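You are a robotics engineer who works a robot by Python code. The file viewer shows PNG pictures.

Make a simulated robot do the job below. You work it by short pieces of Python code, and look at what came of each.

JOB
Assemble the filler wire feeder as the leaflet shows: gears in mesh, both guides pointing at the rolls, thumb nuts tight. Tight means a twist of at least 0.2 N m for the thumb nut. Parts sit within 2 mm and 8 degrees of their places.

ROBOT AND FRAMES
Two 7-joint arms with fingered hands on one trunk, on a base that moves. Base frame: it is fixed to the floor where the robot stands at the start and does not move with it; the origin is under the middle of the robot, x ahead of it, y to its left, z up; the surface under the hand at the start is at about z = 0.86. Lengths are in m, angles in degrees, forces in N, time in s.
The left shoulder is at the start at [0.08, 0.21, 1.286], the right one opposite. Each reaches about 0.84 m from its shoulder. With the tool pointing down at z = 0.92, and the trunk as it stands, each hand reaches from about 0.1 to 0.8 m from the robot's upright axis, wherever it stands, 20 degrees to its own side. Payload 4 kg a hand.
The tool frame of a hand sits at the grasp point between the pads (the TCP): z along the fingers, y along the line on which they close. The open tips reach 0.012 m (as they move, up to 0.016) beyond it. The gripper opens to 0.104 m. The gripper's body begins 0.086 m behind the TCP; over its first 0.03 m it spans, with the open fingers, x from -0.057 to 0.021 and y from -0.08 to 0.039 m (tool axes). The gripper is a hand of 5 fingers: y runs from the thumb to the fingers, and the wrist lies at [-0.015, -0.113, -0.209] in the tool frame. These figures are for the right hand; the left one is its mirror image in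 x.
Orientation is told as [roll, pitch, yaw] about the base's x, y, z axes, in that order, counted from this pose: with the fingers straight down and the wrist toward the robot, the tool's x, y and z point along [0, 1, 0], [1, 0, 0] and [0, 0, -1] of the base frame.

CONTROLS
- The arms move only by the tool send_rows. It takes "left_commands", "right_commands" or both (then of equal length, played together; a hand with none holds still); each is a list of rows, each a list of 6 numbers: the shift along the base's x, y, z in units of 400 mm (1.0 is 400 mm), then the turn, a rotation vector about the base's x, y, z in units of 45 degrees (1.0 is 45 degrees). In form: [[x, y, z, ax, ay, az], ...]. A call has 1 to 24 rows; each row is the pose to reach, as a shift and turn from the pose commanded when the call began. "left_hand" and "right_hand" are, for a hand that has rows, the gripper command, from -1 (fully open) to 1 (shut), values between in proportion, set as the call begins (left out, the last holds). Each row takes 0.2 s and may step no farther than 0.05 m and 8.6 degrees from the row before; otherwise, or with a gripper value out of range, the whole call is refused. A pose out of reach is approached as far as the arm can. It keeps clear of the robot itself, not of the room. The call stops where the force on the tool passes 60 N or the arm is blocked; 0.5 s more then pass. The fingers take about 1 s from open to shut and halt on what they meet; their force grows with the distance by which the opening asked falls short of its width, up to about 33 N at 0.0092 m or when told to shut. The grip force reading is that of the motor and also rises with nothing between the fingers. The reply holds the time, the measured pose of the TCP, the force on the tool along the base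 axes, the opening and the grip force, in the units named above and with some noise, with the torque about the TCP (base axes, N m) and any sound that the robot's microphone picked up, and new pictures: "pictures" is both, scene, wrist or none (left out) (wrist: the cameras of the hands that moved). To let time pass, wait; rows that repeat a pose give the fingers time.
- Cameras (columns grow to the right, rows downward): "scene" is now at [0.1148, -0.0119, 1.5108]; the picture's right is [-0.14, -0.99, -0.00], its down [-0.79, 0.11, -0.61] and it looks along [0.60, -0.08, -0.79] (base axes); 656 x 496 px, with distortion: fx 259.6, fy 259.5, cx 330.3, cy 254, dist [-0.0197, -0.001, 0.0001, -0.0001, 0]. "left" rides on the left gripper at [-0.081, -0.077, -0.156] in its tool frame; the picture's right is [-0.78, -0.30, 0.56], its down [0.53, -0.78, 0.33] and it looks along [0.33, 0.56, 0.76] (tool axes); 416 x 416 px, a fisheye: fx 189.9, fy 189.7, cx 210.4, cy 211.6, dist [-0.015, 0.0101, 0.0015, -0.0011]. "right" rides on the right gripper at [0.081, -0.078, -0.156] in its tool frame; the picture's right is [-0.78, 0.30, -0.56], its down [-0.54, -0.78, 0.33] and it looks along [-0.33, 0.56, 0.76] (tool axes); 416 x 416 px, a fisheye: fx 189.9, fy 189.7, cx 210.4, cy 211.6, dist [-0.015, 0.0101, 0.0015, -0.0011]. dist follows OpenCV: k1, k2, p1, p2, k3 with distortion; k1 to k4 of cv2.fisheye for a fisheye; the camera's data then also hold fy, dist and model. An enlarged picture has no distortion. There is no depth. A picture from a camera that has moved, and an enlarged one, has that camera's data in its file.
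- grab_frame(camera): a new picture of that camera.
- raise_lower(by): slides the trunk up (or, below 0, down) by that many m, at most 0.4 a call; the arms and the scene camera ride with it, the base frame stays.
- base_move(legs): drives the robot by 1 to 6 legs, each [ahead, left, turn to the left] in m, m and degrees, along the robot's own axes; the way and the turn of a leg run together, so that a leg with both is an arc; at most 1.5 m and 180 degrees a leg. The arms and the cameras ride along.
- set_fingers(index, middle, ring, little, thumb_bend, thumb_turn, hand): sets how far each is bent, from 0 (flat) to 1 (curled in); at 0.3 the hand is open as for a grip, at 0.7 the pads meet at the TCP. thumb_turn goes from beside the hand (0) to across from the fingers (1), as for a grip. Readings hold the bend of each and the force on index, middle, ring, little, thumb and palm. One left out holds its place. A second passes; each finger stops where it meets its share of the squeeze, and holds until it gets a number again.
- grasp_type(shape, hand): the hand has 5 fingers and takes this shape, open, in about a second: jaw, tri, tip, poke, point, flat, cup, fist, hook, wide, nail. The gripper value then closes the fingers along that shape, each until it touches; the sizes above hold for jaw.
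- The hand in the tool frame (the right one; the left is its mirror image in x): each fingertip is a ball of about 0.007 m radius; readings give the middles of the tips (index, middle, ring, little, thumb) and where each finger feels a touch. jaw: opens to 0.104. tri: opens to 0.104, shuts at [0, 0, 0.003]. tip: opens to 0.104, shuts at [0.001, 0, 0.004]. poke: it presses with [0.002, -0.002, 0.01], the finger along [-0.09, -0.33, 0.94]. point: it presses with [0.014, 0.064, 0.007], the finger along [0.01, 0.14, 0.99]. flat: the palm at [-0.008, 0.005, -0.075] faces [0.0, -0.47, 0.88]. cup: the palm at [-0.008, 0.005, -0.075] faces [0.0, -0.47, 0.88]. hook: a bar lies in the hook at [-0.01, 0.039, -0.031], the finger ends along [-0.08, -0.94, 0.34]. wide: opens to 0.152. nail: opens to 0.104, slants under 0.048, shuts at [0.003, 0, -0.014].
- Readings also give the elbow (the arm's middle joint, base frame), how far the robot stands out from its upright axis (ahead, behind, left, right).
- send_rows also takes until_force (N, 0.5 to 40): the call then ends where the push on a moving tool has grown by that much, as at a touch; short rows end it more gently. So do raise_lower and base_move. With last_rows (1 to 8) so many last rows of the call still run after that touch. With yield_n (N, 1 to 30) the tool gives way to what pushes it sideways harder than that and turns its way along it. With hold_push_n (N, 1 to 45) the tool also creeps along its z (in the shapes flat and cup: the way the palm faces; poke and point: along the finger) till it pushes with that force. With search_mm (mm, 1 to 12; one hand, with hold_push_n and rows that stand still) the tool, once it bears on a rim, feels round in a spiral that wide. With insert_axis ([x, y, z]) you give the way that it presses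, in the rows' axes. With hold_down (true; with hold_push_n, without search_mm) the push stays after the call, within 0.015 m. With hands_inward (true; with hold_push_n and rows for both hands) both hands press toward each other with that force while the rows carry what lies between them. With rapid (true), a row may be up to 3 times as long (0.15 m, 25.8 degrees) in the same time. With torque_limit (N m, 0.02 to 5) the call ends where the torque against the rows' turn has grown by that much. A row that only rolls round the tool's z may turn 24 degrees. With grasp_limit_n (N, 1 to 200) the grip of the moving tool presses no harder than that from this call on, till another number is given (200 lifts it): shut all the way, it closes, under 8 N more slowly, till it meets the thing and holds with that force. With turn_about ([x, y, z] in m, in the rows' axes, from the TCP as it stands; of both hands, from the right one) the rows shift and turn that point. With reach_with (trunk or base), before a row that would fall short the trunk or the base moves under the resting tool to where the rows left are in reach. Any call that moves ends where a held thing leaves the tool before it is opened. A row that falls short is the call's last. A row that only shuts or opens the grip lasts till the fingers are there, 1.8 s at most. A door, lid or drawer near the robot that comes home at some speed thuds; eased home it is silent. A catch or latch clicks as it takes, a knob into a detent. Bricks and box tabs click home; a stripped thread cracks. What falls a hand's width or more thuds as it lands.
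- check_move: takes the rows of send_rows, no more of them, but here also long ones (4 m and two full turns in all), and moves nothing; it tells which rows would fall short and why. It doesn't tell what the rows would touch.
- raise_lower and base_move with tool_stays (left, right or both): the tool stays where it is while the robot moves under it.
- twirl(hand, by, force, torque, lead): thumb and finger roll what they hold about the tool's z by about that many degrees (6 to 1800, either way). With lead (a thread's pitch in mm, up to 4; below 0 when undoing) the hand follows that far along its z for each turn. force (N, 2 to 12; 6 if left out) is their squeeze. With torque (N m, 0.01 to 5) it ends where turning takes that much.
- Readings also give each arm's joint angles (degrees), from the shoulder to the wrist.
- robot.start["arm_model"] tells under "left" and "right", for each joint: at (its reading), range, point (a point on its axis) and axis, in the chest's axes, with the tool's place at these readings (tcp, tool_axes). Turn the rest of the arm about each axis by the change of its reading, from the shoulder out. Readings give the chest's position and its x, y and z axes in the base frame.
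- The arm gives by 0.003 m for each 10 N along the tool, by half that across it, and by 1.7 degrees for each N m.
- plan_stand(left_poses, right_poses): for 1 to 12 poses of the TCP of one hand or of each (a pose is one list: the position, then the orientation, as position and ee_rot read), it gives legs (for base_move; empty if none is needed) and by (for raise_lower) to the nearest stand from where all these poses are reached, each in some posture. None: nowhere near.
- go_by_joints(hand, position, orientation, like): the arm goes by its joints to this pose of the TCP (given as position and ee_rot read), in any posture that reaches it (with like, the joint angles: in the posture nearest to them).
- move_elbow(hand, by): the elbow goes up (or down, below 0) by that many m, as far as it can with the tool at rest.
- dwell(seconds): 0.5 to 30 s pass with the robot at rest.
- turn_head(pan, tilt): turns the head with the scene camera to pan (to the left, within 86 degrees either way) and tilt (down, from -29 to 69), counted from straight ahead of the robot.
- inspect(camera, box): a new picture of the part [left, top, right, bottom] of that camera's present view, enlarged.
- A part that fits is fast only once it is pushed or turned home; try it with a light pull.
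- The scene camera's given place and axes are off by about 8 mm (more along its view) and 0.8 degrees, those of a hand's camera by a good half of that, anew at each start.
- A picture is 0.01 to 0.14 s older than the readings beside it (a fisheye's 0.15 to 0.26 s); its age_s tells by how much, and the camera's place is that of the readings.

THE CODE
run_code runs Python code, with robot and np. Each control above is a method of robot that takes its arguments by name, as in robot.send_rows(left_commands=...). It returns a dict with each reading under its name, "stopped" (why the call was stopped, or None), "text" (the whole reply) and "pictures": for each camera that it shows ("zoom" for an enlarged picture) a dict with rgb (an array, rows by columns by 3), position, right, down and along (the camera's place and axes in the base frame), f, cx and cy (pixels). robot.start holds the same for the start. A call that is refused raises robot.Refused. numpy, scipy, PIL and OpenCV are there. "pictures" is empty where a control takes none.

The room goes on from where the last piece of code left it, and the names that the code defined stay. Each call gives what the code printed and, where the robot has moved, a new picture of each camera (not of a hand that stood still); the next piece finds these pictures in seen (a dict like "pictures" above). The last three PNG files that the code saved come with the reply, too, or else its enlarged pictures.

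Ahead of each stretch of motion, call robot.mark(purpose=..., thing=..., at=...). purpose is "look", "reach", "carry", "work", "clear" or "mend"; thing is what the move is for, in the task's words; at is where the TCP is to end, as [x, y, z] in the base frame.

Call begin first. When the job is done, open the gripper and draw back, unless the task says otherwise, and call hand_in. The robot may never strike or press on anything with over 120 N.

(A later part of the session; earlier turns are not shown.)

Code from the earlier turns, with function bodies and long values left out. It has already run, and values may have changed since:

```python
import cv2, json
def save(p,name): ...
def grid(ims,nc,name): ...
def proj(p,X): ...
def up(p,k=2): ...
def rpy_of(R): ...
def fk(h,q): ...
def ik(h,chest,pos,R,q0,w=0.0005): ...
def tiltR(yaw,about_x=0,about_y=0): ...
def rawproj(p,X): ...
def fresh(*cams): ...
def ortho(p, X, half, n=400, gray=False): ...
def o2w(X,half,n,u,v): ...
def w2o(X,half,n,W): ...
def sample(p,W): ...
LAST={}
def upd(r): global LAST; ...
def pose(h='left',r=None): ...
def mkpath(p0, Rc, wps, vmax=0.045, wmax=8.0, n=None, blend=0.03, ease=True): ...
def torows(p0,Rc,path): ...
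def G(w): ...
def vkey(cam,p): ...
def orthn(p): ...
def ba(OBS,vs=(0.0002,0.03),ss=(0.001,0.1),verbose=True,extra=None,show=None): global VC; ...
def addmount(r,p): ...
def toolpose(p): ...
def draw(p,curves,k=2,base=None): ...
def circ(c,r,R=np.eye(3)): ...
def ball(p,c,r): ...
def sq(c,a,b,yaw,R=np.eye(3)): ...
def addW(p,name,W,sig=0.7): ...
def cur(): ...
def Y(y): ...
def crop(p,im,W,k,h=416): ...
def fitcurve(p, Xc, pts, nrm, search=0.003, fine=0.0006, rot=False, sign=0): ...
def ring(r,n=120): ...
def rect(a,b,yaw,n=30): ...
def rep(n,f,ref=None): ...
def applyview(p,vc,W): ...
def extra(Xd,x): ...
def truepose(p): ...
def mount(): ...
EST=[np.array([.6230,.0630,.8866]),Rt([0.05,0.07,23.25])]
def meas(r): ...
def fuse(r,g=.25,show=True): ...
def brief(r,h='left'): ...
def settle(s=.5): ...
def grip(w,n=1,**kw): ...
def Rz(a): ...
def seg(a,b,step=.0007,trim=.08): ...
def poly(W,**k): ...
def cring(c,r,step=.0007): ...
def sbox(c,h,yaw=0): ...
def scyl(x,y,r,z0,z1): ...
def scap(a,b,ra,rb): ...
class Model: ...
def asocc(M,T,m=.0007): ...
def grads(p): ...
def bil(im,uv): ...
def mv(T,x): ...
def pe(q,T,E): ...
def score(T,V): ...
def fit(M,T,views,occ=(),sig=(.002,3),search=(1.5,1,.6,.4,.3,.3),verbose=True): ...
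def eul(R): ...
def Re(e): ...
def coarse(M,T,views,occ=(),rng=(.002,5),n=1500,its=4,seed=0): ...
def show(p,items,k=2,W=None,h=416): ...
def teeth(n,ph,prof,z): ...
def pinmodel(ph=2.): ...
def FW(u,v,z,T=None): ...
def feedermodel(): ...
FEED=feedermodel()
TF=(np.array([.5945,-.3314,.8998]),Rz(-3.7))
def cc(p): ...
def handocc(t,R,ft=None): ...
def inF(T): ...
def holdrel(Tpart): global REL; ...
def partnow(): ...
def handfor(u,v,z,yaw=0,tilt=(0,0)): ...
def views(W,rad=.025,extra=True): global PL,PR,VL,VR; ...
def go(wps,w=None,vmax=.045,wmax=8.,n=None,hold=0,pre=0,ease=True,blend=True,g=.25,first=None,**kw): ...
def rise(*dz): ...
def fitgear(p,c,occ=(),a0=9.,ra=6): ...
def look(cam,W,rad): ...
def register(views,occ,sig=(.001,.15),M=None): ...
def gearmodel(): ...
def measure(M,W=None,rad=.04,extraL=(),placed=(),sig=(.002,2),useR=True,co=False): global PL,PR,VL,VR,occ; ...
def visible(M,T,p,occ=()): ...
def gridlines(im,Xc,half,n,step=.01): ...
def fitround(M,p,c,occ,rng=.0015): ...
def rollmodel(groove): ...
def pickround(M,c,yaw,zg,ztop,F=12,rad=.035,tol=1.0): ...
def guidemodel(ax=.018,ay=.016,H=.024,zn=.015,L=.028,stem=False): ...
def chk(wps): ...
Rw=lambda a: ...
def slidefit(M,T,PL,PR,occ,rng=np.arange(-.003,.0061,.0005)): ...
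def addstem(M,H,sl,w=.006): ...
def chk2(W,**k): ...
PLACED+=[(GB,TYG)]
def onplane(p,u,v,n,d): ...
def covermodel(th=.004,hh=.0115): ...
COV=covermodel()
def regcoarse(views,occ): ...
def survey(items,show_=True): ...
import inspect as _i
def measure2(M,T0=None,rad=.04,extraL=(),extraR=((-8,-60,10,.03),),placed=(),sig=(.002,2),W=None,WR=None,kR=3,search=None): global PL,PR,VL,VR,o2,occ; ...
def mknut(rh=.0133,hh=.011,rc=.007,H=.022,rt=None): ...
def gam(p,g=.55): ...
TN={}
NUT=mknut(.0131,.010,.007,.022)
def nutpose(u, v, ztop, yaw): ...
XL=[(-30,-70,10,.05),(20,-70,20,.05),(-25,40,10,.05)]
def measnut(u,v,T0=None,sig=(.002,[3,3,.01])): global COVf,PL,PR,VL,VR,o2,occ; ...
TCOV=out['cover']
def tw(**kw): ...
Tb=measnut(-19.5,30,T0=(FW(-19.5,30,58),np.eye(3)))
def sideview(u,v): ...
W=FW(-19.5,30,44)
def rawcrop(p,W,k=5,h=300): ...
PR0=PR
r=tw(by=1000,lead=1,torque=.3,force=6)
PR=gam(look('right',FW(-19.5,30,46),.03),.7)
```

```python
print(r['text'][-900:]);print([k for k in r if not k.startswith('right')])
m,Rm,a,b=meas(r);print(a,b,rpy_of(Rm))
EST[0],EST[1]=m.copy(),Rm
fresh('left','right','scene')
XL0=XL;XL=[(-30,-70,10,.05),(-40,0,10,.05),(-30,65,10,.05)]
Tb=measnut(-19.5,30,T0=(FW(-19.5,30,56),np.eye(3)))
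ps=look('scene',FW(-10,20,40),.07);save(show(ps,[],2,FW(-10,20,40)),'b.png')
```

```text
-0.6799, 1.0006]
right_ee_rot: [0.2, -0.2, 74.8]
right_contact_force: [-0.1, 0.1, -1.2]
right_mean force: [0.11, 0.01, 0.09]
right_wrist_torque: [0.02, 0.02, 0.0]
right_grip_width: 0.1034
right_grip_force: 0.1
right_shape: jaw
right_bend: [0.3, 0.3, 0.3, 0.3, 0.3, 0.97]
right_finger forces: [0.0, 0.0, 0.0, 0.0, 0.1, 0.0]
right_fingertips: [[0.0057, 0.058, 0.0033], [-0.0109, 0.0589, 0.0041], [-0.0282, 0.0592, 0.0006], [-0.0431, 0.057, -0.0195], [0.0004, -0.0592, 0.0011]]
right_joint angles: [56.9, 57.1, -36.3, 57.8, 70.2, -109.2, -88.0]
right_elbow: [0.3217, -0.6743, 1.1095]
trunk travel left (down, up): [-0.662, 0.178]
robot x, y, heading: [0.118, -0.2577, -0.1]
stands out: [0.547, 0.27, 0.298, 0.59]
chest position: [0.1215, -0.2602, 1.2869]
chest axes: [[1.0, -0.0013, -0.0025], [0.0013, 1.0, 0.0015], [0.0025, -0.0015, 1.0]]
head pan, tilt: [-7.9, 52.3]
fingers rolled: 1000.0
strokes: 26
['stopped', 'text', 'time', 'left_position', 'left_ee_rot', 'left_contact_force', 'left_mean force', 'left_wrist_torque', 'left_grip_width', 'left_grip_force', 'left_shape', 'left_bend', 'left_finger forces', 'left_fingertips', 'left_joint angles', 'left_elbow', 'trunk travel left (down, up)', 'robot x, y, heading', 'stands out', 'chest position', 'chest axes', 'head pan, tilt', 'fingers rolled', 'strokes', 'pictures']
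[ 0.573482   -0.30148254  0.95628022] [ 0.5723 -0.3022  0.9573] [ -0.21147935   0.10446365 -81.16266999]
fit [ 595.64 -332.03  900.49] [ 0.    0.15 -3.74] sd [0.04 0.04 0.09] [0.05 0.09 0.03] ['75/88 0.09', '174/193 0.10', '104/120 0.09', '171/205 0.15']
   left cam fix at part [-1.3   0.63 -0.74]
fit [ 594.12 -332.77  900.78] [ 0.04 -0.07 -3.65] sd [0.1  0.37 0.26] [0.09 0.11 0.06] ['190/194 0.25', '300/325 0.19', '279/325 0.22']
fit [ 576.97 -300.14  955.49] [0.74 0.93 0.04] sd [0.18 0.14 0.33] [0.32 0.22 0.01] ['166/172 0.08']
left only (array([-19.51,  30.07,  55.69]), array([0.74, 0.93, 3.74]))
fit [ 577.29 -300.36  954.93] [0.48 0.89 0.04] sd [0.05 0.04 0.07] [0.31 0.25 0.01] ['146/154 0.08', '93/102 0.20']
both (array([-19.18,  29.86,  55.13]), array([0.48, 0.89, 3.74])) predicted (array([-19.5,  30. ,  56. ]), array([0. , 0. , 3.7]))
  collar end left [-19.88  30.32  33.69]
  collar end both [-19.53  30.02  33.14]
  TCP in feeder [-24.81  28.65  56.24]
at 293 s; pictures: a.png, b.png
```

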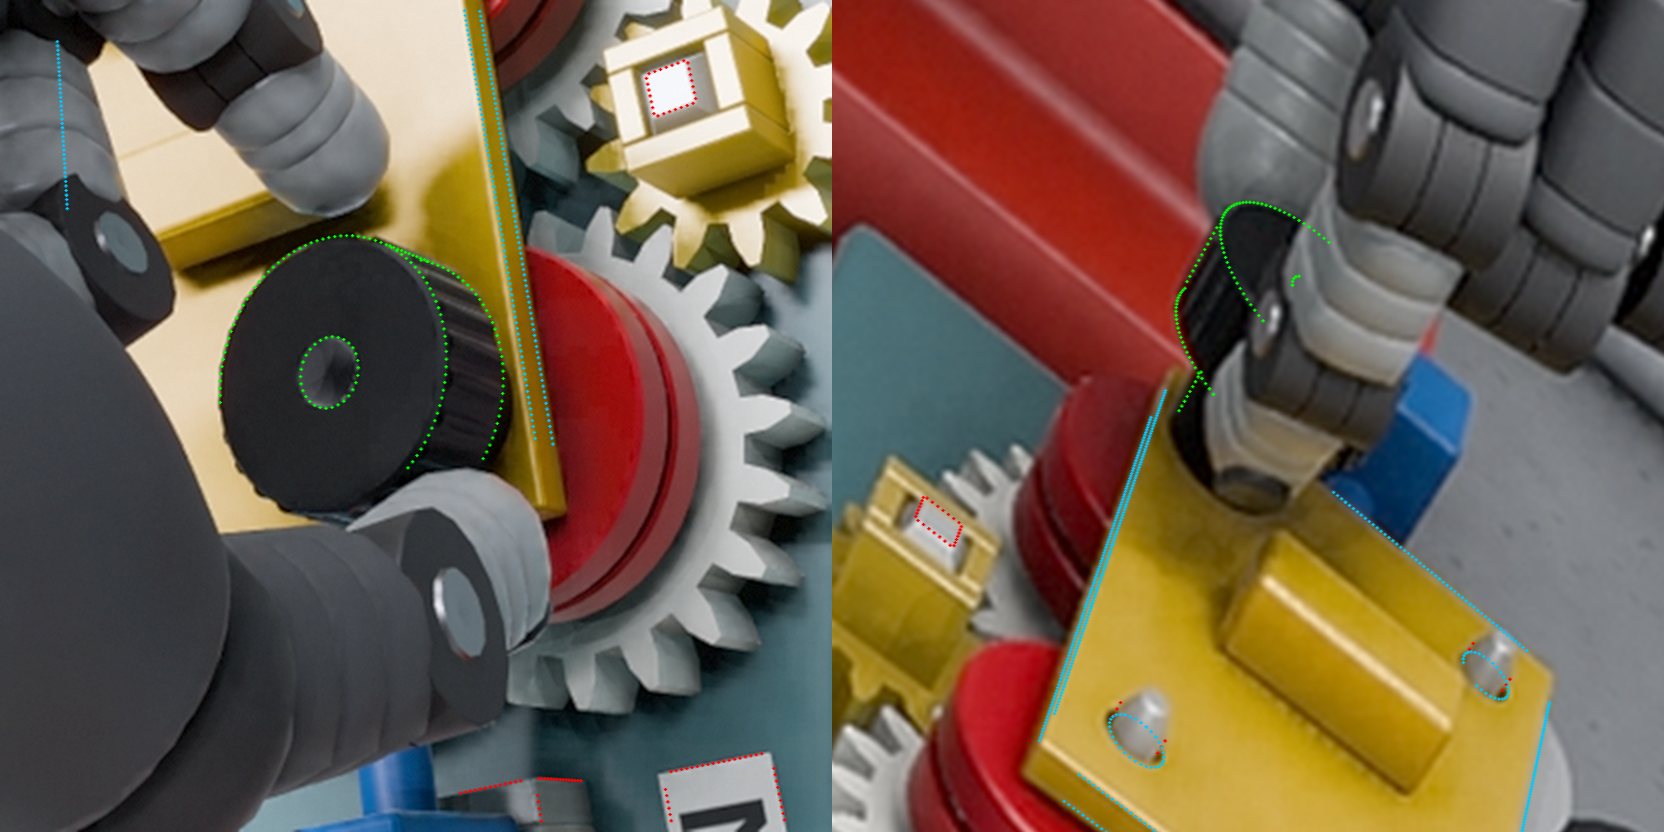

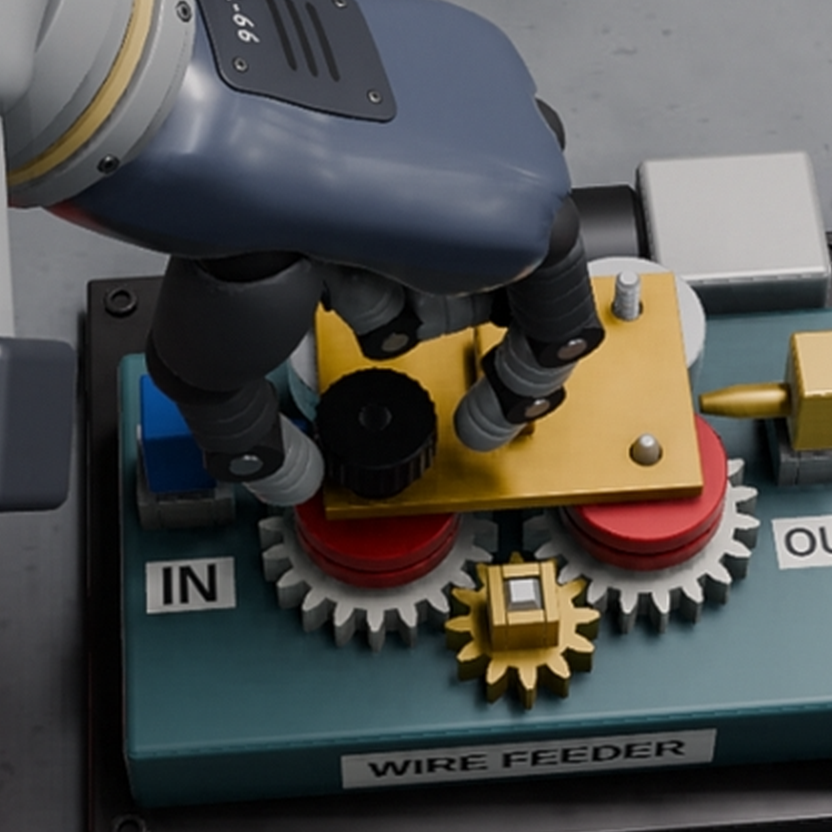

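```python
XL=XL0
dc=TF[1]@np.array([-19.5+24.81,30-28.65,0])*1e-3
pc=FW(-19.5,30,0);print(EST[0]+dc,pc)
ctr=np.array([.5768,-.3005,0])
zt=EST[0][2]
robot.mark(purpose='reach',thing='thumb nut',at=[.5768,-.3005,.9553])
Wr=[(ctr+[0,0,zt+.003],Y(-70)),(ctr+[0,0,zt+.003],Y(-10)),(ctr+[0,0,.9556],Y(8))]
r=go(Wr,w=.035,wmax=8,vmax=.01,until_force=4)
print(r['left_finger forces'],r.get('left_touch'))
t,R=settle();fresh('left')
Tb=measnut(-19.5,30,T0=(FW(-19.5,30,55.7),np.eye(3)),sig=(.0005,[.5,.5,.01]))
```

```text
[ 0.57827705 -0.30083675  0.95679011] [ 0.57697661 -0.30020415  0.8998    ]
t 296.4 stop None pos [0.5753, -0.302, 0.9552] rot [0.1, -0.1, 7.6] F [-0.7, 0.4, 0.3] T [-0.02, -0.03, 0.0] w 0.0356 ff [0.1, 0.0, 0.1] q [-62, 26, 23, 94, -36, -89, 37] cz 1.2869
   est [ 576.8 -300.5  955.6] [0. 0. 8.] cam-est [-2.8 -0.7  0.6] read-est [-1.5 -1.5 -0.4] rot [ 0.13 -0.05 -0.44]
[0.1, 0.0, 0.1, 0.0, 0.1, 0.1] None
   F mean [0.05, -0.52, -0.14] T [-0.01, -0.01, -0.01]
   est [ 576.27 -300.78  955.62] [ 0.03 -0.02  7.89] cam-est [-2.1 -0.6  0.6] read-est [-0.9 -1.2 -0.4] rot [ 0.1   0.03 -0.44]
fit [ 594.12 -331.15  899.73] [ 0.   -0.1  -3.67] sd [0.1  0.03 0.25] [0.12 0.13 0.05] ['2/6 0.14', '150/232 0.16', '163/256 0.16', '17/31 0.08']
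   left cam fix at part [ 0.49 -0.24  0.1 ]
fit [ 594.1  -332.89  900.77] [-0.04 -0.05 -3.63] sd [0.1  0.38 0.26] [0.09 0.11 0.06] ['183/192 0.24', '297/324 0.19', '283/324 0.22']
fit [ 578.81 -300.23  956.6 ] [-0.09  1.06 -0.03] sd [0.09 0.11 0.2 ] [0.18 0.19 0.01] ['236/252 0.09']
left only (array([-17.66,  30.09,  56.8 ]), array([-0.09,  1.06,  3.67]))
fit [ 579.29 -299.95  955.78] [-0.65  0.88 -0.04] sd [0.04 0.06 0.08] [0.18 0.17 0.01] ['240/252 0.10', '191/281 0.37']
both (array([-17.21,  30.41,  55.98]), array([-0.65,  0.88,  3.66])) predicted (array([-19.5,  30. ,  55.7]), array([0. , 0. , 3.7]))
  collar end left [-18.07  30.03  34.81]
  collar end both [-17.53  30.14  33.99]
  TCP in feeder [-20.02  28.92  55.95]
at 297 s; pictures: scene, left, a.png
```

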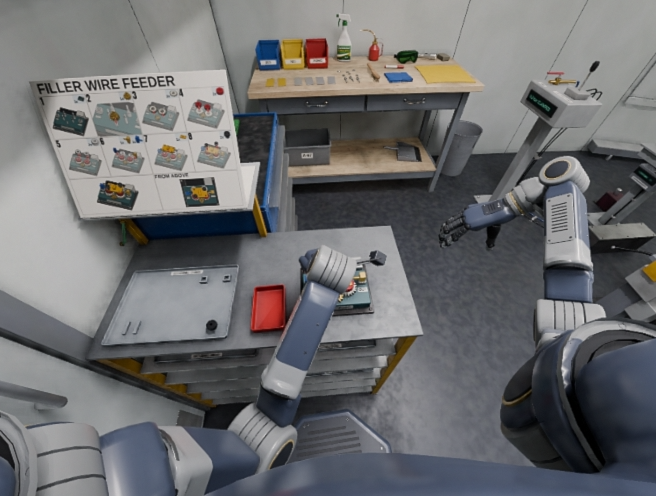

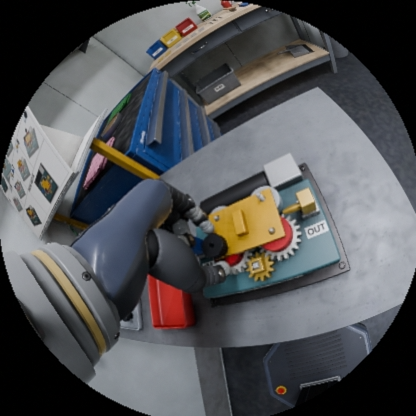

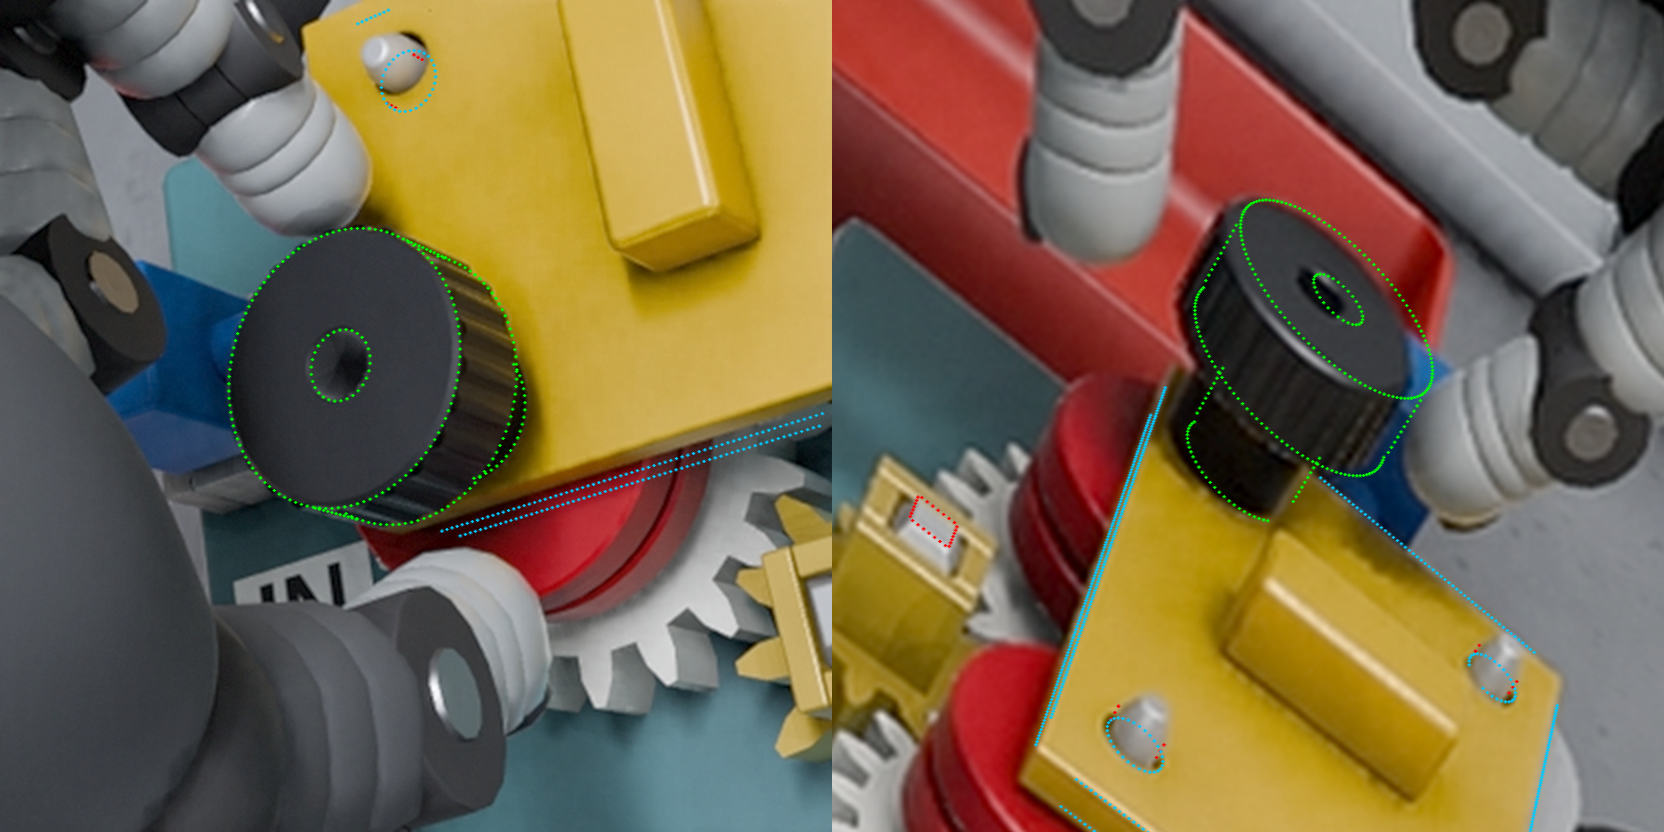

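```python
def nutrel(u,v,ztop=55.7):
    t,R=EST;W=FW(u,v,ztop-11)
    PL=gam(look('left',W,.035),.7);oh=[handocc(t,R)];occ=oh+[asocc(*a) for a in PLACED];Tp=(FW(u,v,ztop),np.eye(3));o2=occ+[asocc(NUT,Tp,.003)]
    VL=[PL]+[look('left',FW(*a[:3]),a[3]) for a in XL]
    for p in VL: p.pop('fix',None)
    a,Ra=toolpose(PL)
    Rf,tf=regcoarse(VL,o2);fx=PL['fix'];tcp=fx[0]@a+fx[1]
    Ta=fit(NUT,Tp,[PL],occ,sig=(.001,[1,1,.01]))
    print('nut',inF(Ta),'TCP',inF((tcp,np.eye(3)))[0])
    it=[(NUT,Ta,occ,(0,255,0)),(FEED,TF,o2,(255,0,0)),(COV,TCOV,oh+[asocc(NUT,Ta,.001)],(0,200,255))]
    save(show(PL,it),'a.png');return tcp
tcp=nutrel(-19.5,30)
d=FW(-19.5,30,54.6)-tcp;print(d*1e3)
assert np.linalg.norm(d)<.004
r=go([(EST[0]+d,Y(8))],n=1)
t,R=settle();fresh('left');tcp=nutrel(-19.5,30)
```

```text
fit [ 594.45 -331.39  900.04] [ 0.01  0.19 -3.79] sd [0.08 0.03 0.17] [0.1  0.13 0.05] ['15/15 0.03', '233/233 0.19', '266/267 0.16', '30/31 0.14']
fit [ 576.63 -300.77  955.77] [-0.77  0.37 -0.  ] sd [0.1  0.13 0.24] [0.19 0.2  0.01] ['237/251 0.09']
nut (array([-19.81,  29.41,  55.97]), array([-0.77,  0.37,  3.7 ])) TCP [-22.19  28.72  54.56]
[2.76716996 1.10124096 0.04492366]
t 297.5 stop None pos [0.5775, -0.3006, 0.9544] rot [0.2, 0.1, 7.9] F [-0.1, 0.6, 0.6] T [-0.01, 0.0, -0.03] w 0.0356 ff [0.1, 0.0, 0.0] q [-61, 26, 23, 93, -36, -88, 37] cz 1.2869
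   est [ 578.66 -299.91  955.69] [0. 0. 8.] cam-est [-1.8 -1.7 -1.8] read-est [-1.2 -0.7 -1.3] rot [ 0.14  0.16 -0.1 ]
   F mean [0.02, -0.32, 0.12] T [-0.02, 0.04, -0.02]
   est [ 578.29 -300.21  955.3 ] [0.04 0.03 7.97] cam-est [-1.5 -1.6 -1.3] read-est [-0.9 -0.6 -0.8] rot [ 0.11  0.05 -0.08]
fit [ 594.41 -331.38  900.28] [-0.06  0.11 -3.78] sd [0.07 0.03 0.19] [0.09 0.13 0.04] ['8/8 0.04', '235/235 0.18', '267/269 0.18', '32/32 0.10']
fit [ 576.37 -301.18  956.47] [-0.88  0.28 -0.  ] sd [0.09 0.12 0.23] [0.19 0.22 0.01] ['222/232 0.09']
nut (array([-20.04,  28.99,  56.67]), array([-0.88,  0.28,  3.7 ])) TCP [-19.12  30.18  53.74]
at 298 s; pictures: scene, left, a.png
```

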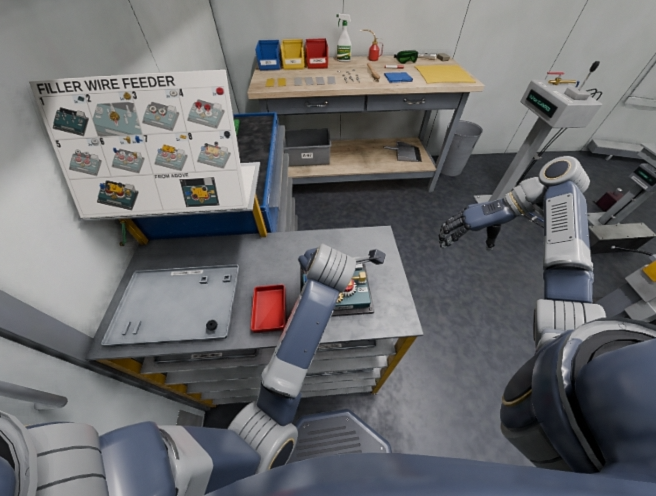

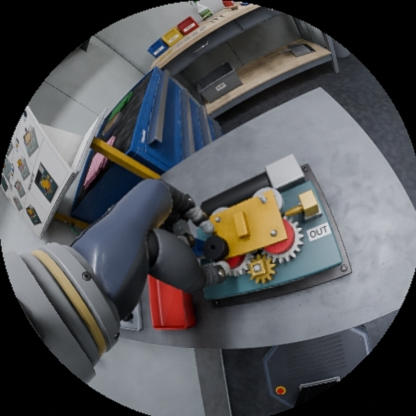

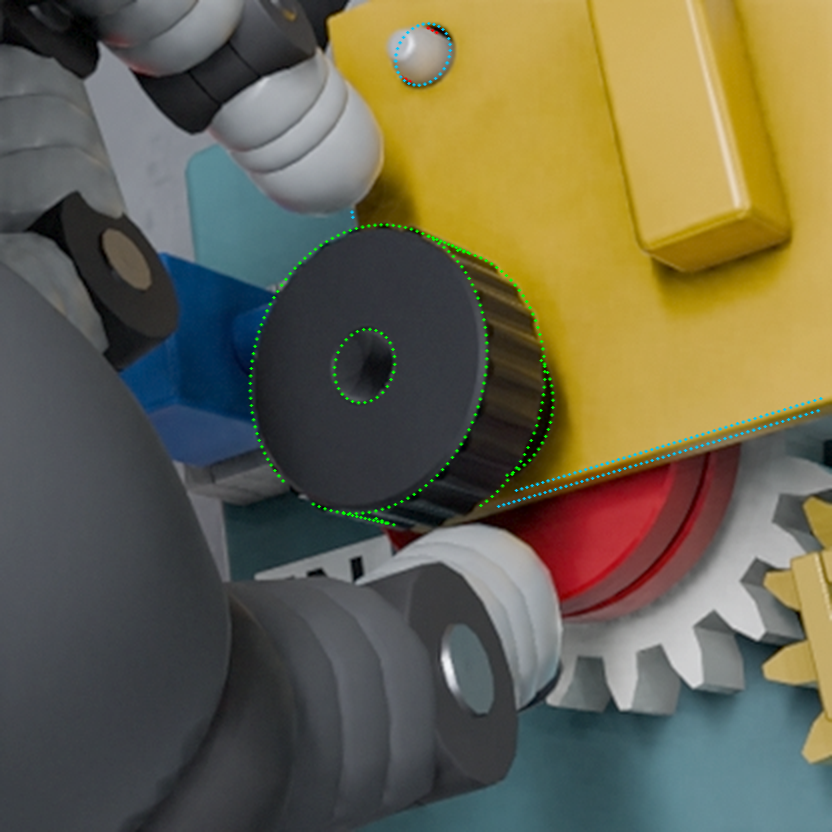

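```python
fresh('right');KR0=gam(look('right',FW(-19.5,30,50),.02),.5);KL0=PLk=gam(look('left',FW(-19.5,30,50),.025),.6);KL0['fix']=(np.eye(3),np.zeros(3))
robot.mark(purpose='work',thing='thumb nut',at=EST[0].round(4).tolist())
r=upd(robot.send_rows(left_commands=[[0]*6]*3,left_hand=1,grasp_limit_n=200));brief(r)
print(r['left_fingertips'],r['left_finger forces'])
def wturn(deg,step=2.5,tl=.28):
    n=int(round(deg/step));rows=[[0,0,0,0,0,-step*(k+1)/45] for k in range(n)]
    r=upd(robot.send_rows(left_commands=rows,torque_limit=tl));brief(r);print('  T',r['left_wrist_torque'],'tips',r['left_fingertips'][0],r['left_fingertips'][4],'touch',r.get('left_touch'))
    print([l for l in r['text'].split('\n') if 'sound' in l.lower() or 'heard' in l.lower()])
    return r
r=wturn(30)
```

```text
t 299.9 stop None pos [0.5789, -0.301, 0.9545] rot [0.1, 0.0, 7.6] F [-0.3, -1.7, -0.1] T [-0.04, -0.05, -0.07] w 0.0174 ff [29.0, 0.1, 29.6] q [-61, 26, 23, 93, -36, -88, 37] cz 1.2869
   | left_mean force: [-0.22, -0.41, -0.01]
   | left_touch: [[0.0005, 0.0118, 0.0041], -, -, -, [-0.0006, -0.0141, 0.0019]]
[[-0.0015, 0.0148, 0.0036], [0.0082, -0.004, -0.0561], [0.0239, -0.0068, -0.0646], [0.0366, -0.0077, -0.069], [0.001, -0.0183, 0.0019]] [29.0, 0.1, 0.1, 0.0, 29.6, 0.0]
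t 303.5 stop None pos [0.5783, -0.2998, 0.9537] rot [0.4, -0.1, -21.9] F [-4.2, 0.9, -0.3] T [-0.03, 0.0, 0.2] w 0.0175 ff [28.6, 0.0, 32.8] q [-54, 22, 24, 99, -13, -82, 4] cz 1.2879
   | left_touch: [[-0.0013, 0.0124, 0.004], -, -, -, [-0.0032, -0.0131, 0.0016]]
  T [-0.03, 0.0, 0.2] tips [-0.0003, 0.015, 0.0039] [-0.004, -0.0163, 0.0015] touch [[-0.0013, 0.0124, 0.004], None, None, None, [-0.0032, -0.0131, 0.0016]]
[]
at 303 s; pictures: scene, left, 870_zoom.png, 871_zoom.png
```

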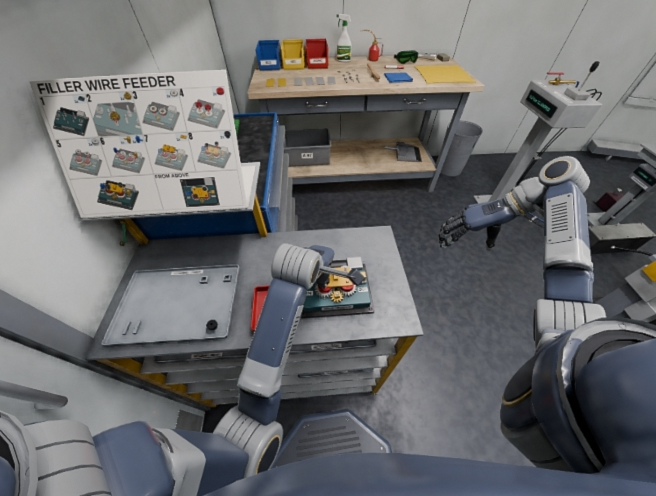

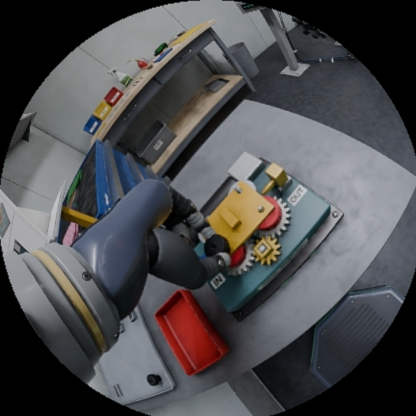

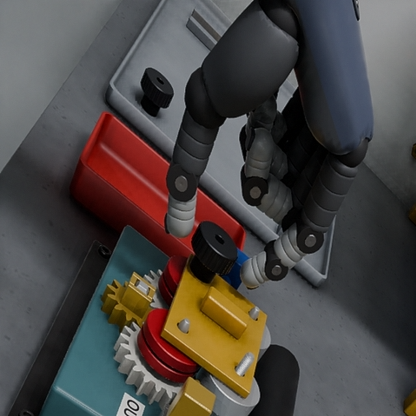

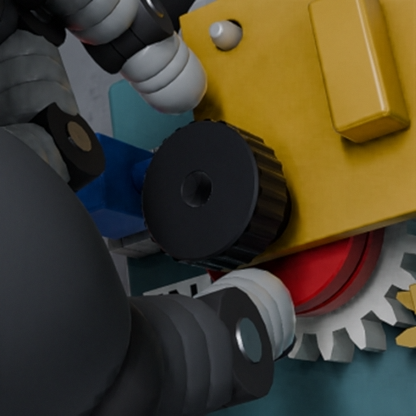

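```python
fresh('right','left');KR1=gam(look('right',FW(-19.5,30,50),.02),.5)
Wk=FW(-19.5,30,50)
grid([rawcrop(KR0,Wk,7,300),rawcrop(KR1,Wk,7,300)],2,'b.png')
def knurl(cam,u,v,ztop=55.7):
    # angular phase of the knurl from the top outline / side shading, in the feeder frame
    W=FW(u,v,ztop-5);p=look(cam,W,.02);q=cc(p)
    return p
T_=[upd(robot.dwell(seconds=.5))['left_wrist_torque'] for k in range(1)];print(T_,LAST['left_mean force'],LAST['left_finger forces'],LAST['left_fingertips'][0],LAST['left_fingertips'][4])
```

```text
[[0.02, -0.02, 0.17]] [-4.04, 1.69, -0.39] [28.3, 0.0, 0.0, 0.1, 32.8, 0.0] [-0.0003, 0.015, 0.0039] [-0.0032, -0.0174, 0.0019]
at 304 s; pictures: scene, b.png
```

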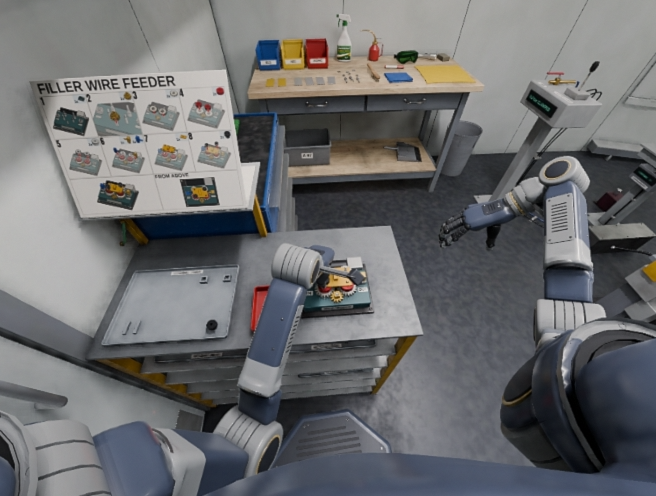

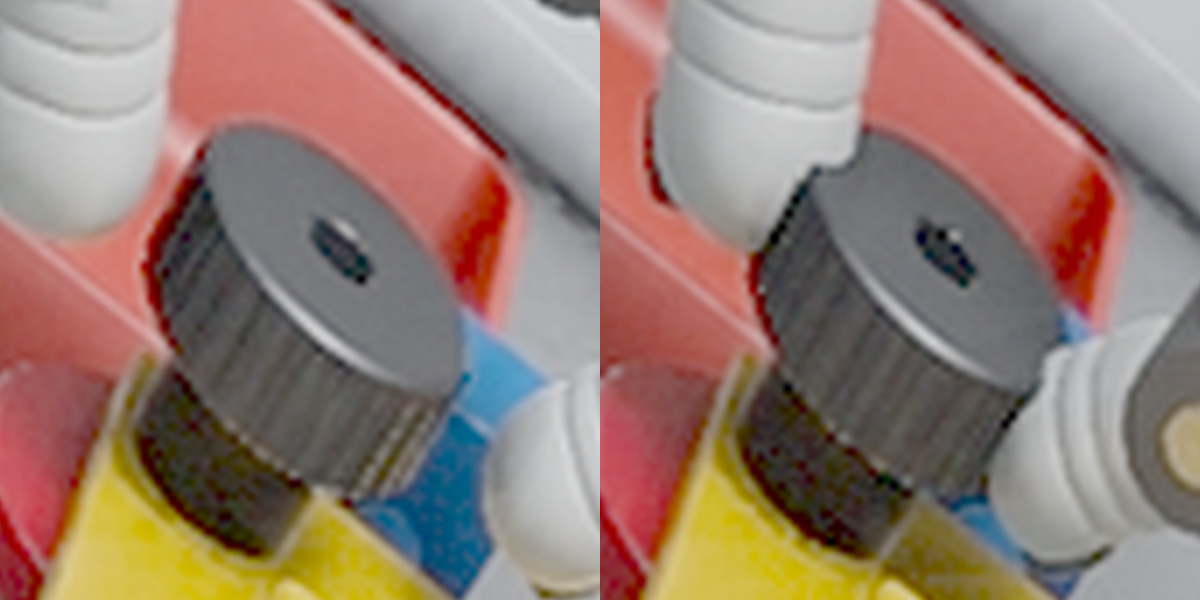

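```python
def unwrap(PL,Tn,z=-.005,r=.0131):
    q=cc(PL);cl=q['position']-Tn[0];a0=np.degrees(np.arctan2(cl[1],cl[0]))
    A=np.arange(-260,60,.25);Z=np.linspace(-.001,-.009,24)
    P_=np.stack([np.cos(np.radians(A))[None]*r+0*Z[:,None],np.sin(np.radians(A))[None]*r+0*Z[:,None],Z[:,None]+0*A[None]],-1)+Tn[0]
    uv=proj(q,P_.reshape(-1,3)).reshape(len(Z),len(A),2).astype(np.float32)
    side=cv2.remap(PL['rgb'],uv[...,0],uv[...,1],cv2.INTER_CUBIC)
    Rr=np.linspace(.0118,.0148,40)
    P_=np.stack([np.cos(np.radians(A))[None]*Rr[:,None],np.sin(np.radians(A))[None]*Rr[:,None],0*Rr[:,None]+0*A[None]-.0003],-1)+Tn[0]
    uv=proj(q,P_.reshape(-1,3)).reshape(len(Rr),len(A),2).astype(np.float32)
    top=cv2.remap(PL['rgb'],uv[...,0],uv[...,1],cv2.INTER_CUBIC)
    return A,a0,side,top
def kview(PL,u,v,occ=()):
    Tn=fit(NUT,(FW(u,v,55.7),np.eye(3)),[PL],occ,sig=([.002,.002,.0002],[.1,.1,.01]),search=(2.5,1.5,1,.6,.4,.3))
    A,a0,side,top=unwrap(PL,Tn)
    s=side.astype(float).mean(-1);s=s-cv2.GaussianBlur(s,(0,0),20);s=np.clip(128+s*8,0,255).astype(np.uint8)
    im=np.vstack([top,top[:4]*0,np.repeat(np.dstack([s]*3),3,0),top[:10]*0]);return im,A,a0,side
fresh('left');KL1=gam(look('left',FW(-19.5,30,50),.025),.6);KL1['fix']=(np.eye(3),np.zeros(3))
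i0,A,a0,s0=kview(KL0,-19.5,30);i1,A,a1,s1=kview(KL1,-19.5,30,[handocc(np.array(LAST['left_position']),pose('left',LAST)[1])]);print(a0,a1)
grid([i0,i1,np.hstack([up(KL0,1),up(KL1,1)])],1,'b.png')
```

```text
fit [ 576.37 -302.03  955.5 ] [0.01 0.02 0.  ] sd [0.06 0.09 0.16] [0.09 0.09 0.01] ['233/251 0.10']
fit [ 576.32 -299.43  955.51] [-0.02  0.01 -0.  ] sd [0.13 0.05 0.19] [0.09 0.1  0.01] ['124/140 0.13']
-125.22025790110114 -155.75682278551866
at 304 s; pictures: b.png
```

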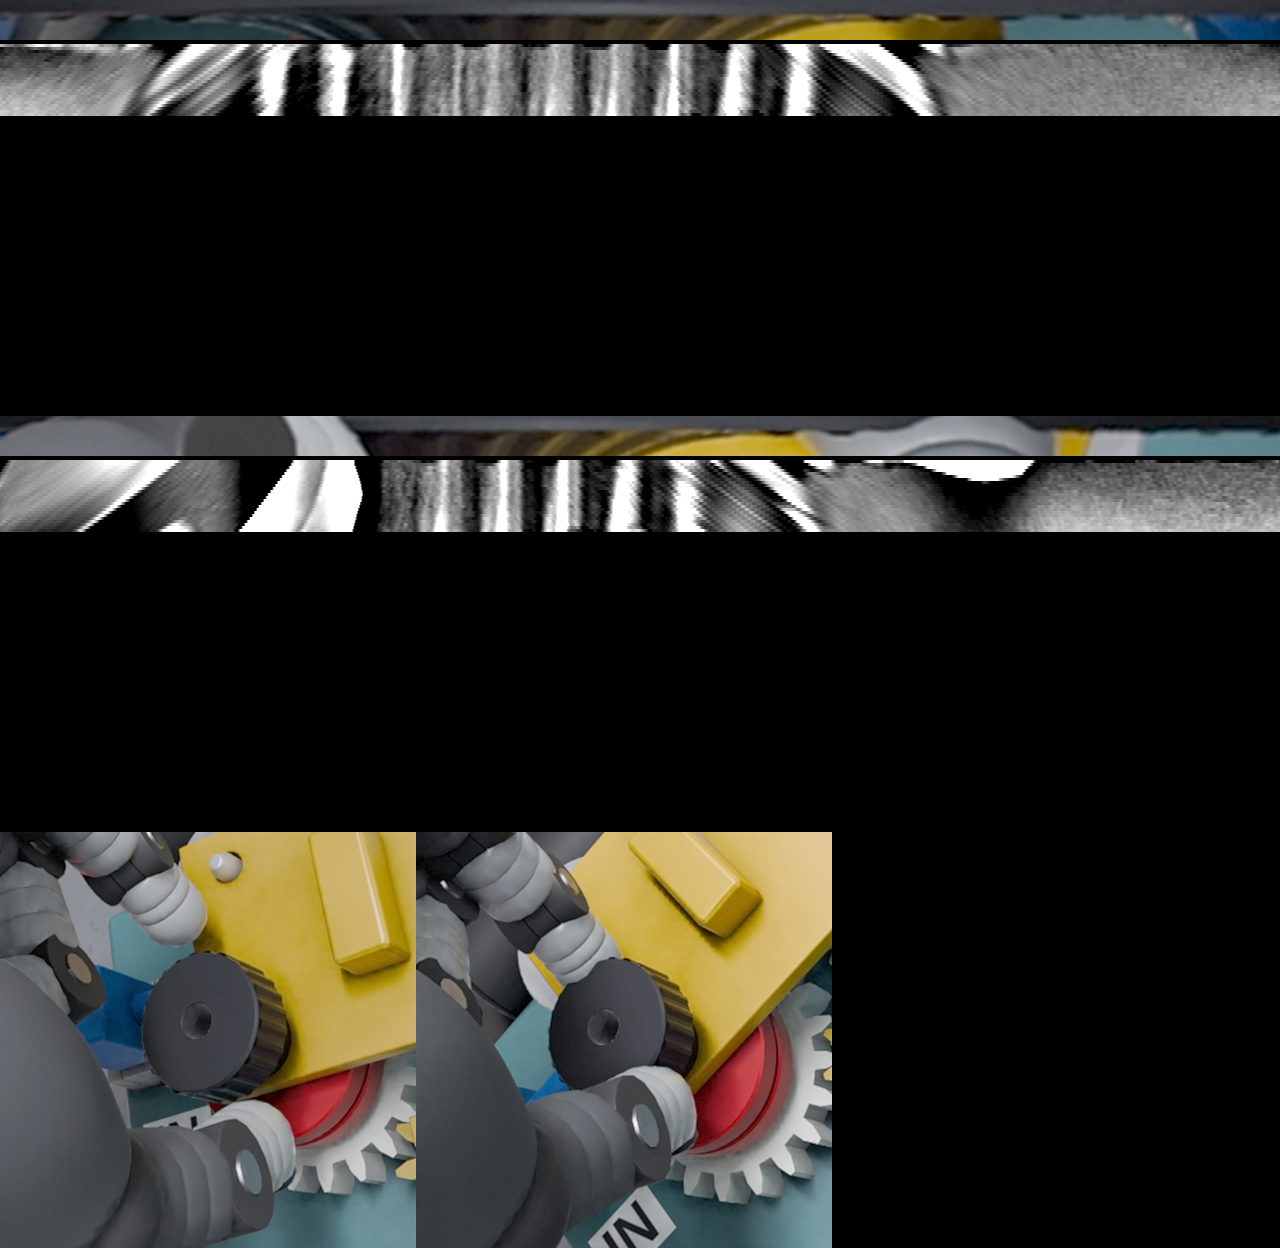

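```python
def wturn(deg,step=2.5,tl=.28,shift=(0,0,0)):
    n=int(round(deg/step));rows=[list(np.array(shift)*(k+1)/n/.4)+[0,0,-step*(k+1)/45] for k in range(n)]
    r=upd(robot.send_rows(left_commands=rows,torque_limit=tl));brief(r);print('  T',r['left_wrist_torque'],'tips',r['left_fingertips'][0],r['left_fingertips'][4],'touch',r.get('left_touch'))
    print([l for l in r['text'].split('\n') if not l.startswith(('left_','right_','chest','stands','robot x','trunk','head','time'))])
    return r
r=wturn(22.5,tl=.12,shift=(-.0008,.0003,0))
r=upd(robot.dwell(seconds=.5));print(r['left_wrist_torque'],r['left_mean force'],r['left_finger forces'],r['left_fingertips'][0],r['left_fingertips'][4])
fresh('left');KL2=gam(look('left',FW(-19.5,30,50),.025),.6);KL2['fix']=(np.eye(3),np.zeros(3))
i2,A,a2,s2=kview(KL2,-19.5,30,[handocc(np.array(LAST['left_position']),pose('left',LAST)[1])]);print(a0,a1,a2)
save(np.vstack([i0,i1,i2,np.hstack([up(KL0,1),up(KL1,1),up(KL2,1),np.zeros((416,32,3),np.uint8)])]),'b.png')
```

```text
t 306.9 stop None pos [0.5779, -0.3002, 0.9536] rot [0.5, -0.1, -44.3] F [-2.2, -1.7, 0.0] T [-0.04, -0.02, 0.23] w 0.0175 ff [29.2, 0.0, 29.7] q [-46, 23, 24, 98, 4, -84, -22] cz 1.2859
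   | left_touch: [[-0.0019, 0.0132, 0.0038], -, -, -, [-0.0008, -0.0134, 0.0022]]
  T [-0.04, -0.02, 0.23] tips [-0.001, 0.0158, 0.0037] [0.0008, -0.0169, 0.0019] touch [[-0.0019, 0.0132, 0.0038], None, None, None, [-0.0008, -0.0134, 0.0022]]
["left joints allow a turn about the tool's z of: [180.0, -190.0]"]
[-0.02, -0.02, 0.28] [-1.21, -0.59, 0.19] [29.0, 0.1, 0.0, 0.0, 29.6, 0.0] [-0.001, 0.0158, 0.0037] [0.0008, -0.0169, 0.0019]
fit [ 578.18 -300.73  955.43] [-0.04  0.03 -0.  ] sd [0.13 0.03 0.19] [0.1  0.09 0.01] ['154/160 0.11']
-125.22025790110114 -155.75682278551866 -178.32880395206567
at 307 s; pictures: scene, left, b.png
```

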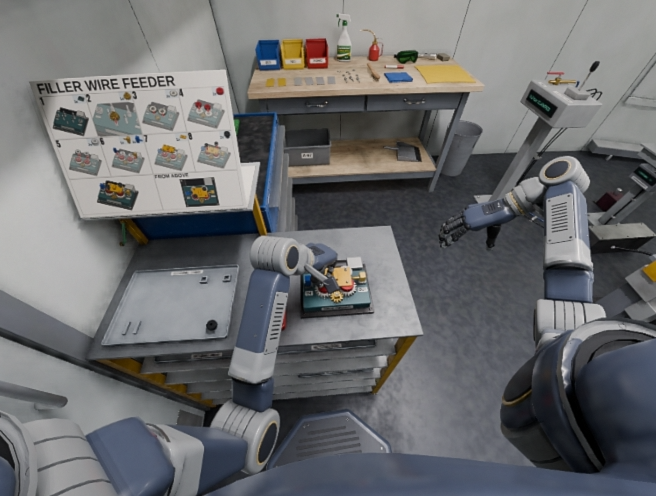

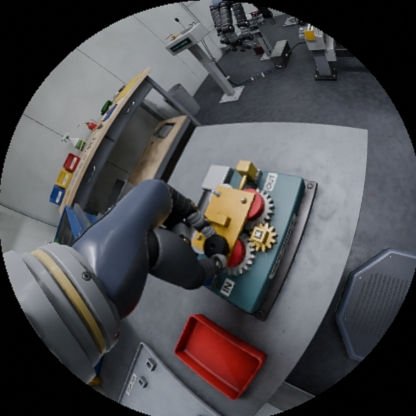

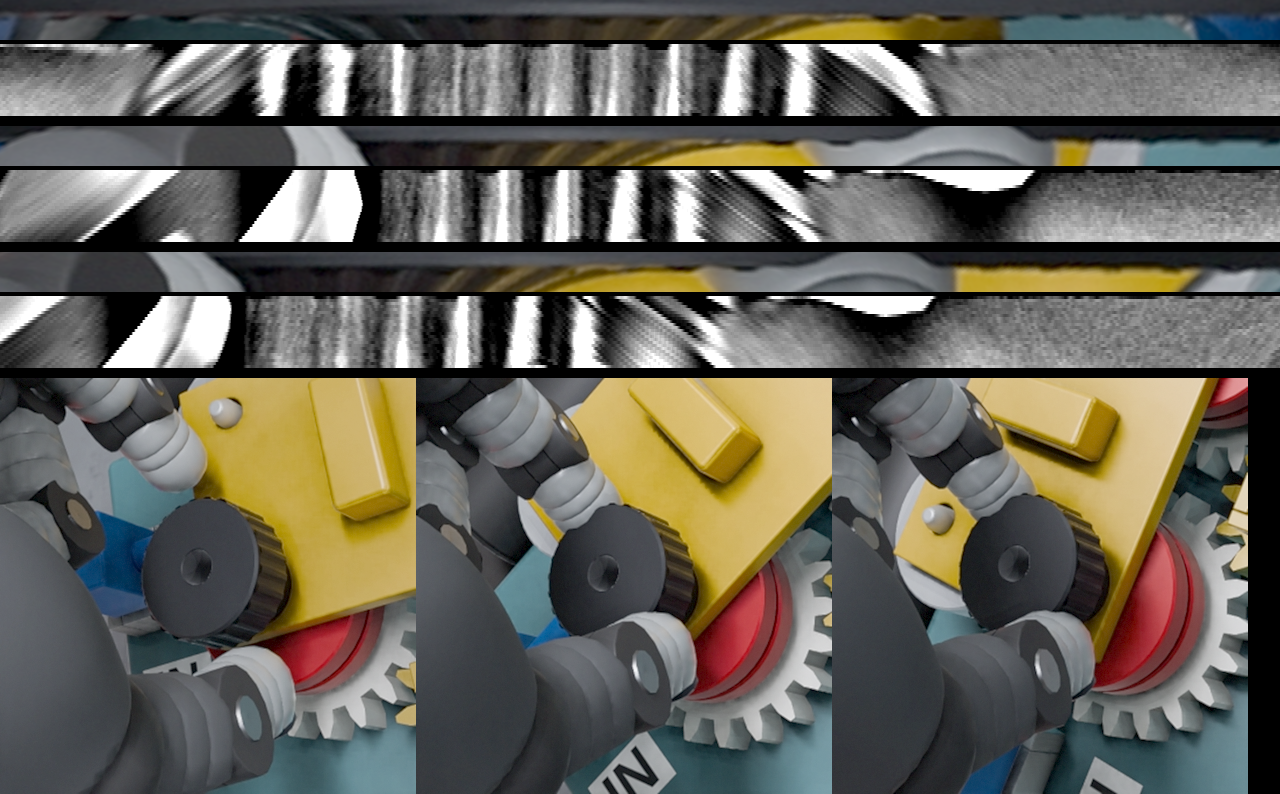

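```python
r=wturn(15,tl=.12,shift=(-.0002,-.0001,0))
TT=[r['left_wrist_torque'][2]]
for k in range(2):
    r=upd(robot.dwell(seconds=.5));TT.append(r['left_wrist_torque'][2])
print(TT,r['left_mean force'],r['left_finger forces'],r['left_fingertips'][0],r['left_fingertips'][4])
fresh('left');KL3=gam(look('left',FW(-19.5,30,50),.025),.6);KL3['fix']=(np.eye(3),np.zeros(3))
i3,A,a3,s3=kview(KL3,-19.5,30,[handocc(np.array(LAST['left_position']),pose('left',LAST)[1])]);print(a2,a3)
save(np.vstack([i1,i2,i3,np.hstack([up(KL1,1),up(KL2,1),up(KL3,1),np.zeros((416,32,3),np.uint8)])]),'b.png')
```

```text
t 308.8 stop None pos [0.578, -0.2996, 0.9538] rot [0.2, -0.1, -58.8] F [-0.7, 0.3, 0.4] T [-0.01, -0.01, 0.28] w 0.0176 ff [28.7, 0.0, 30.2] q [-43, 26, 25, 94, 13, -89, -39] cz 1.2863
   | left_touch: [[-0.0013, 0.0126, 0.0047], -, -, -, [-0.0005, -0.0125, 0.002]]
  T [-0.01, -0.01, 0.28] tips [-0.0008, 0.0173, 0.0036] [-0.0022, -0.0162, 0.0014] touch [[-0.0013, 0.0126, 0.0047], None, None, None, [-0.0005, -0.0125, 0.002]]
["left joints allow a turn about the tool's z of: [160.0, -210.0]"]
[0.28, 0.27, 0.27] [-0.51, 1.18, -0.05] [28.8, 0.0, 0.1, 0.1, 29.8, 0.0] [-0.0008, 0.0173, 0.0036] [-0.0007, -0.0156, 0.0018]
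fit [ 577.29 -299.52  955.47] [0.01 0.03 0.  ] sd [0.12 0.05 0.19] [0.1  0.09 0.01] ['132/155 0.09']
-178.32880395206567 166.59824019563266
at 310 s; pictures: scene, left, b.png
```

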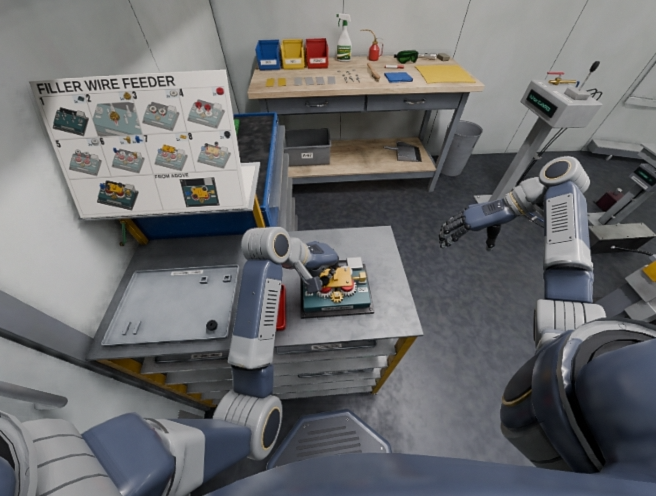

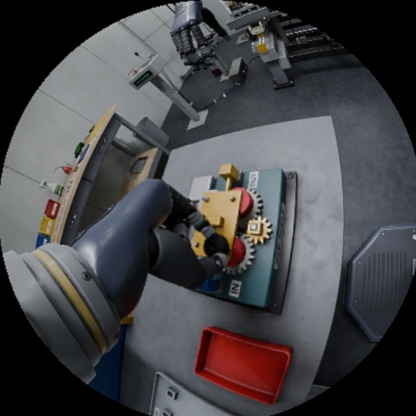

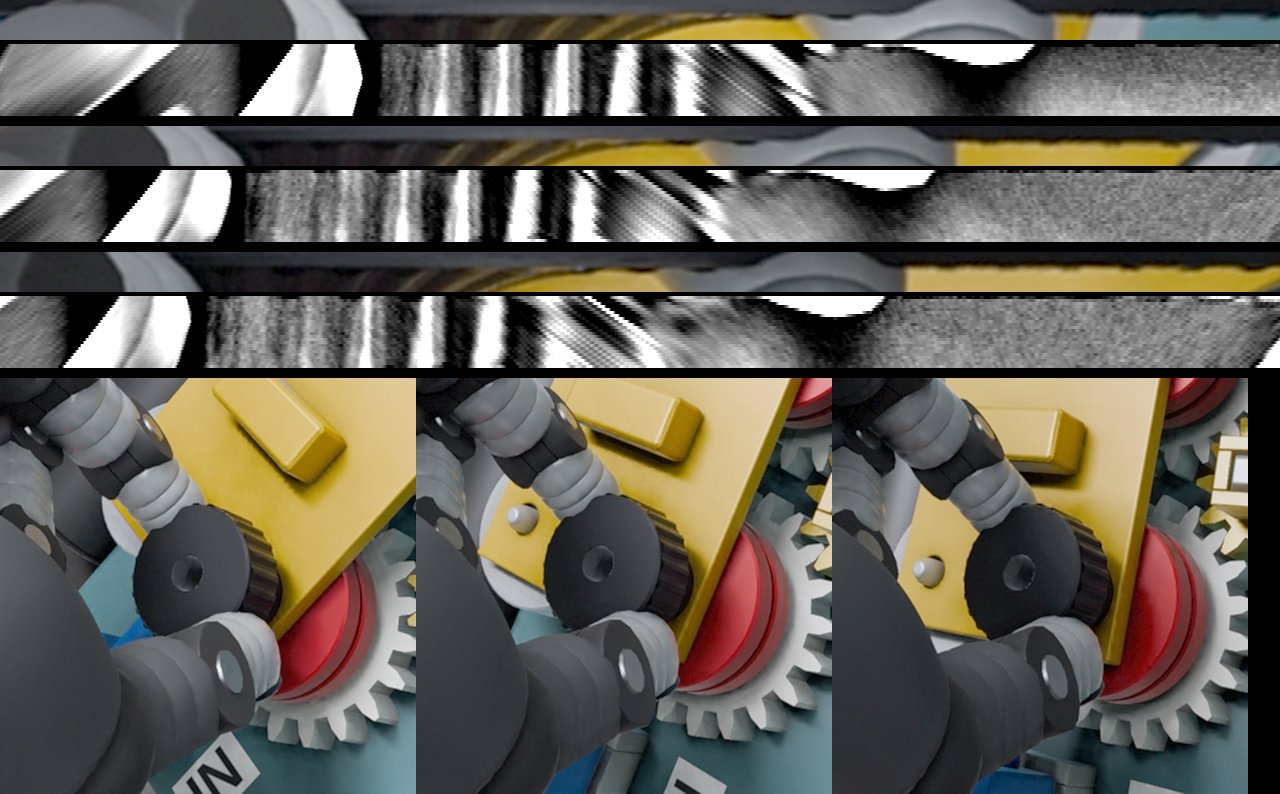

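```python
fresh('scene','right')
c2=np.r_[TN['nut2','scene'][0][:2],.8857]
p=look('scene',c2-[0,0,.012],.05)
ims=[]
for z in (.8638,.872):
    Xc=np.r_[c2[:2],z];im=np.ascontiguousarray(ortho(p,Xc,.055,550))
    for r_ in (.02,.03):
        cv2.circle(im,(275,275),int(r_/.0002),(0,255,0),1)
    ims.append(im)
pr=look('right',c2-[0,0,.012],.05);ims.append(crop(pr,up(pr,3),c2-[0,0,.012],3,275))
grid(ims,3,'b.png')
```

```text
at 310 s; pictures: b.png
```

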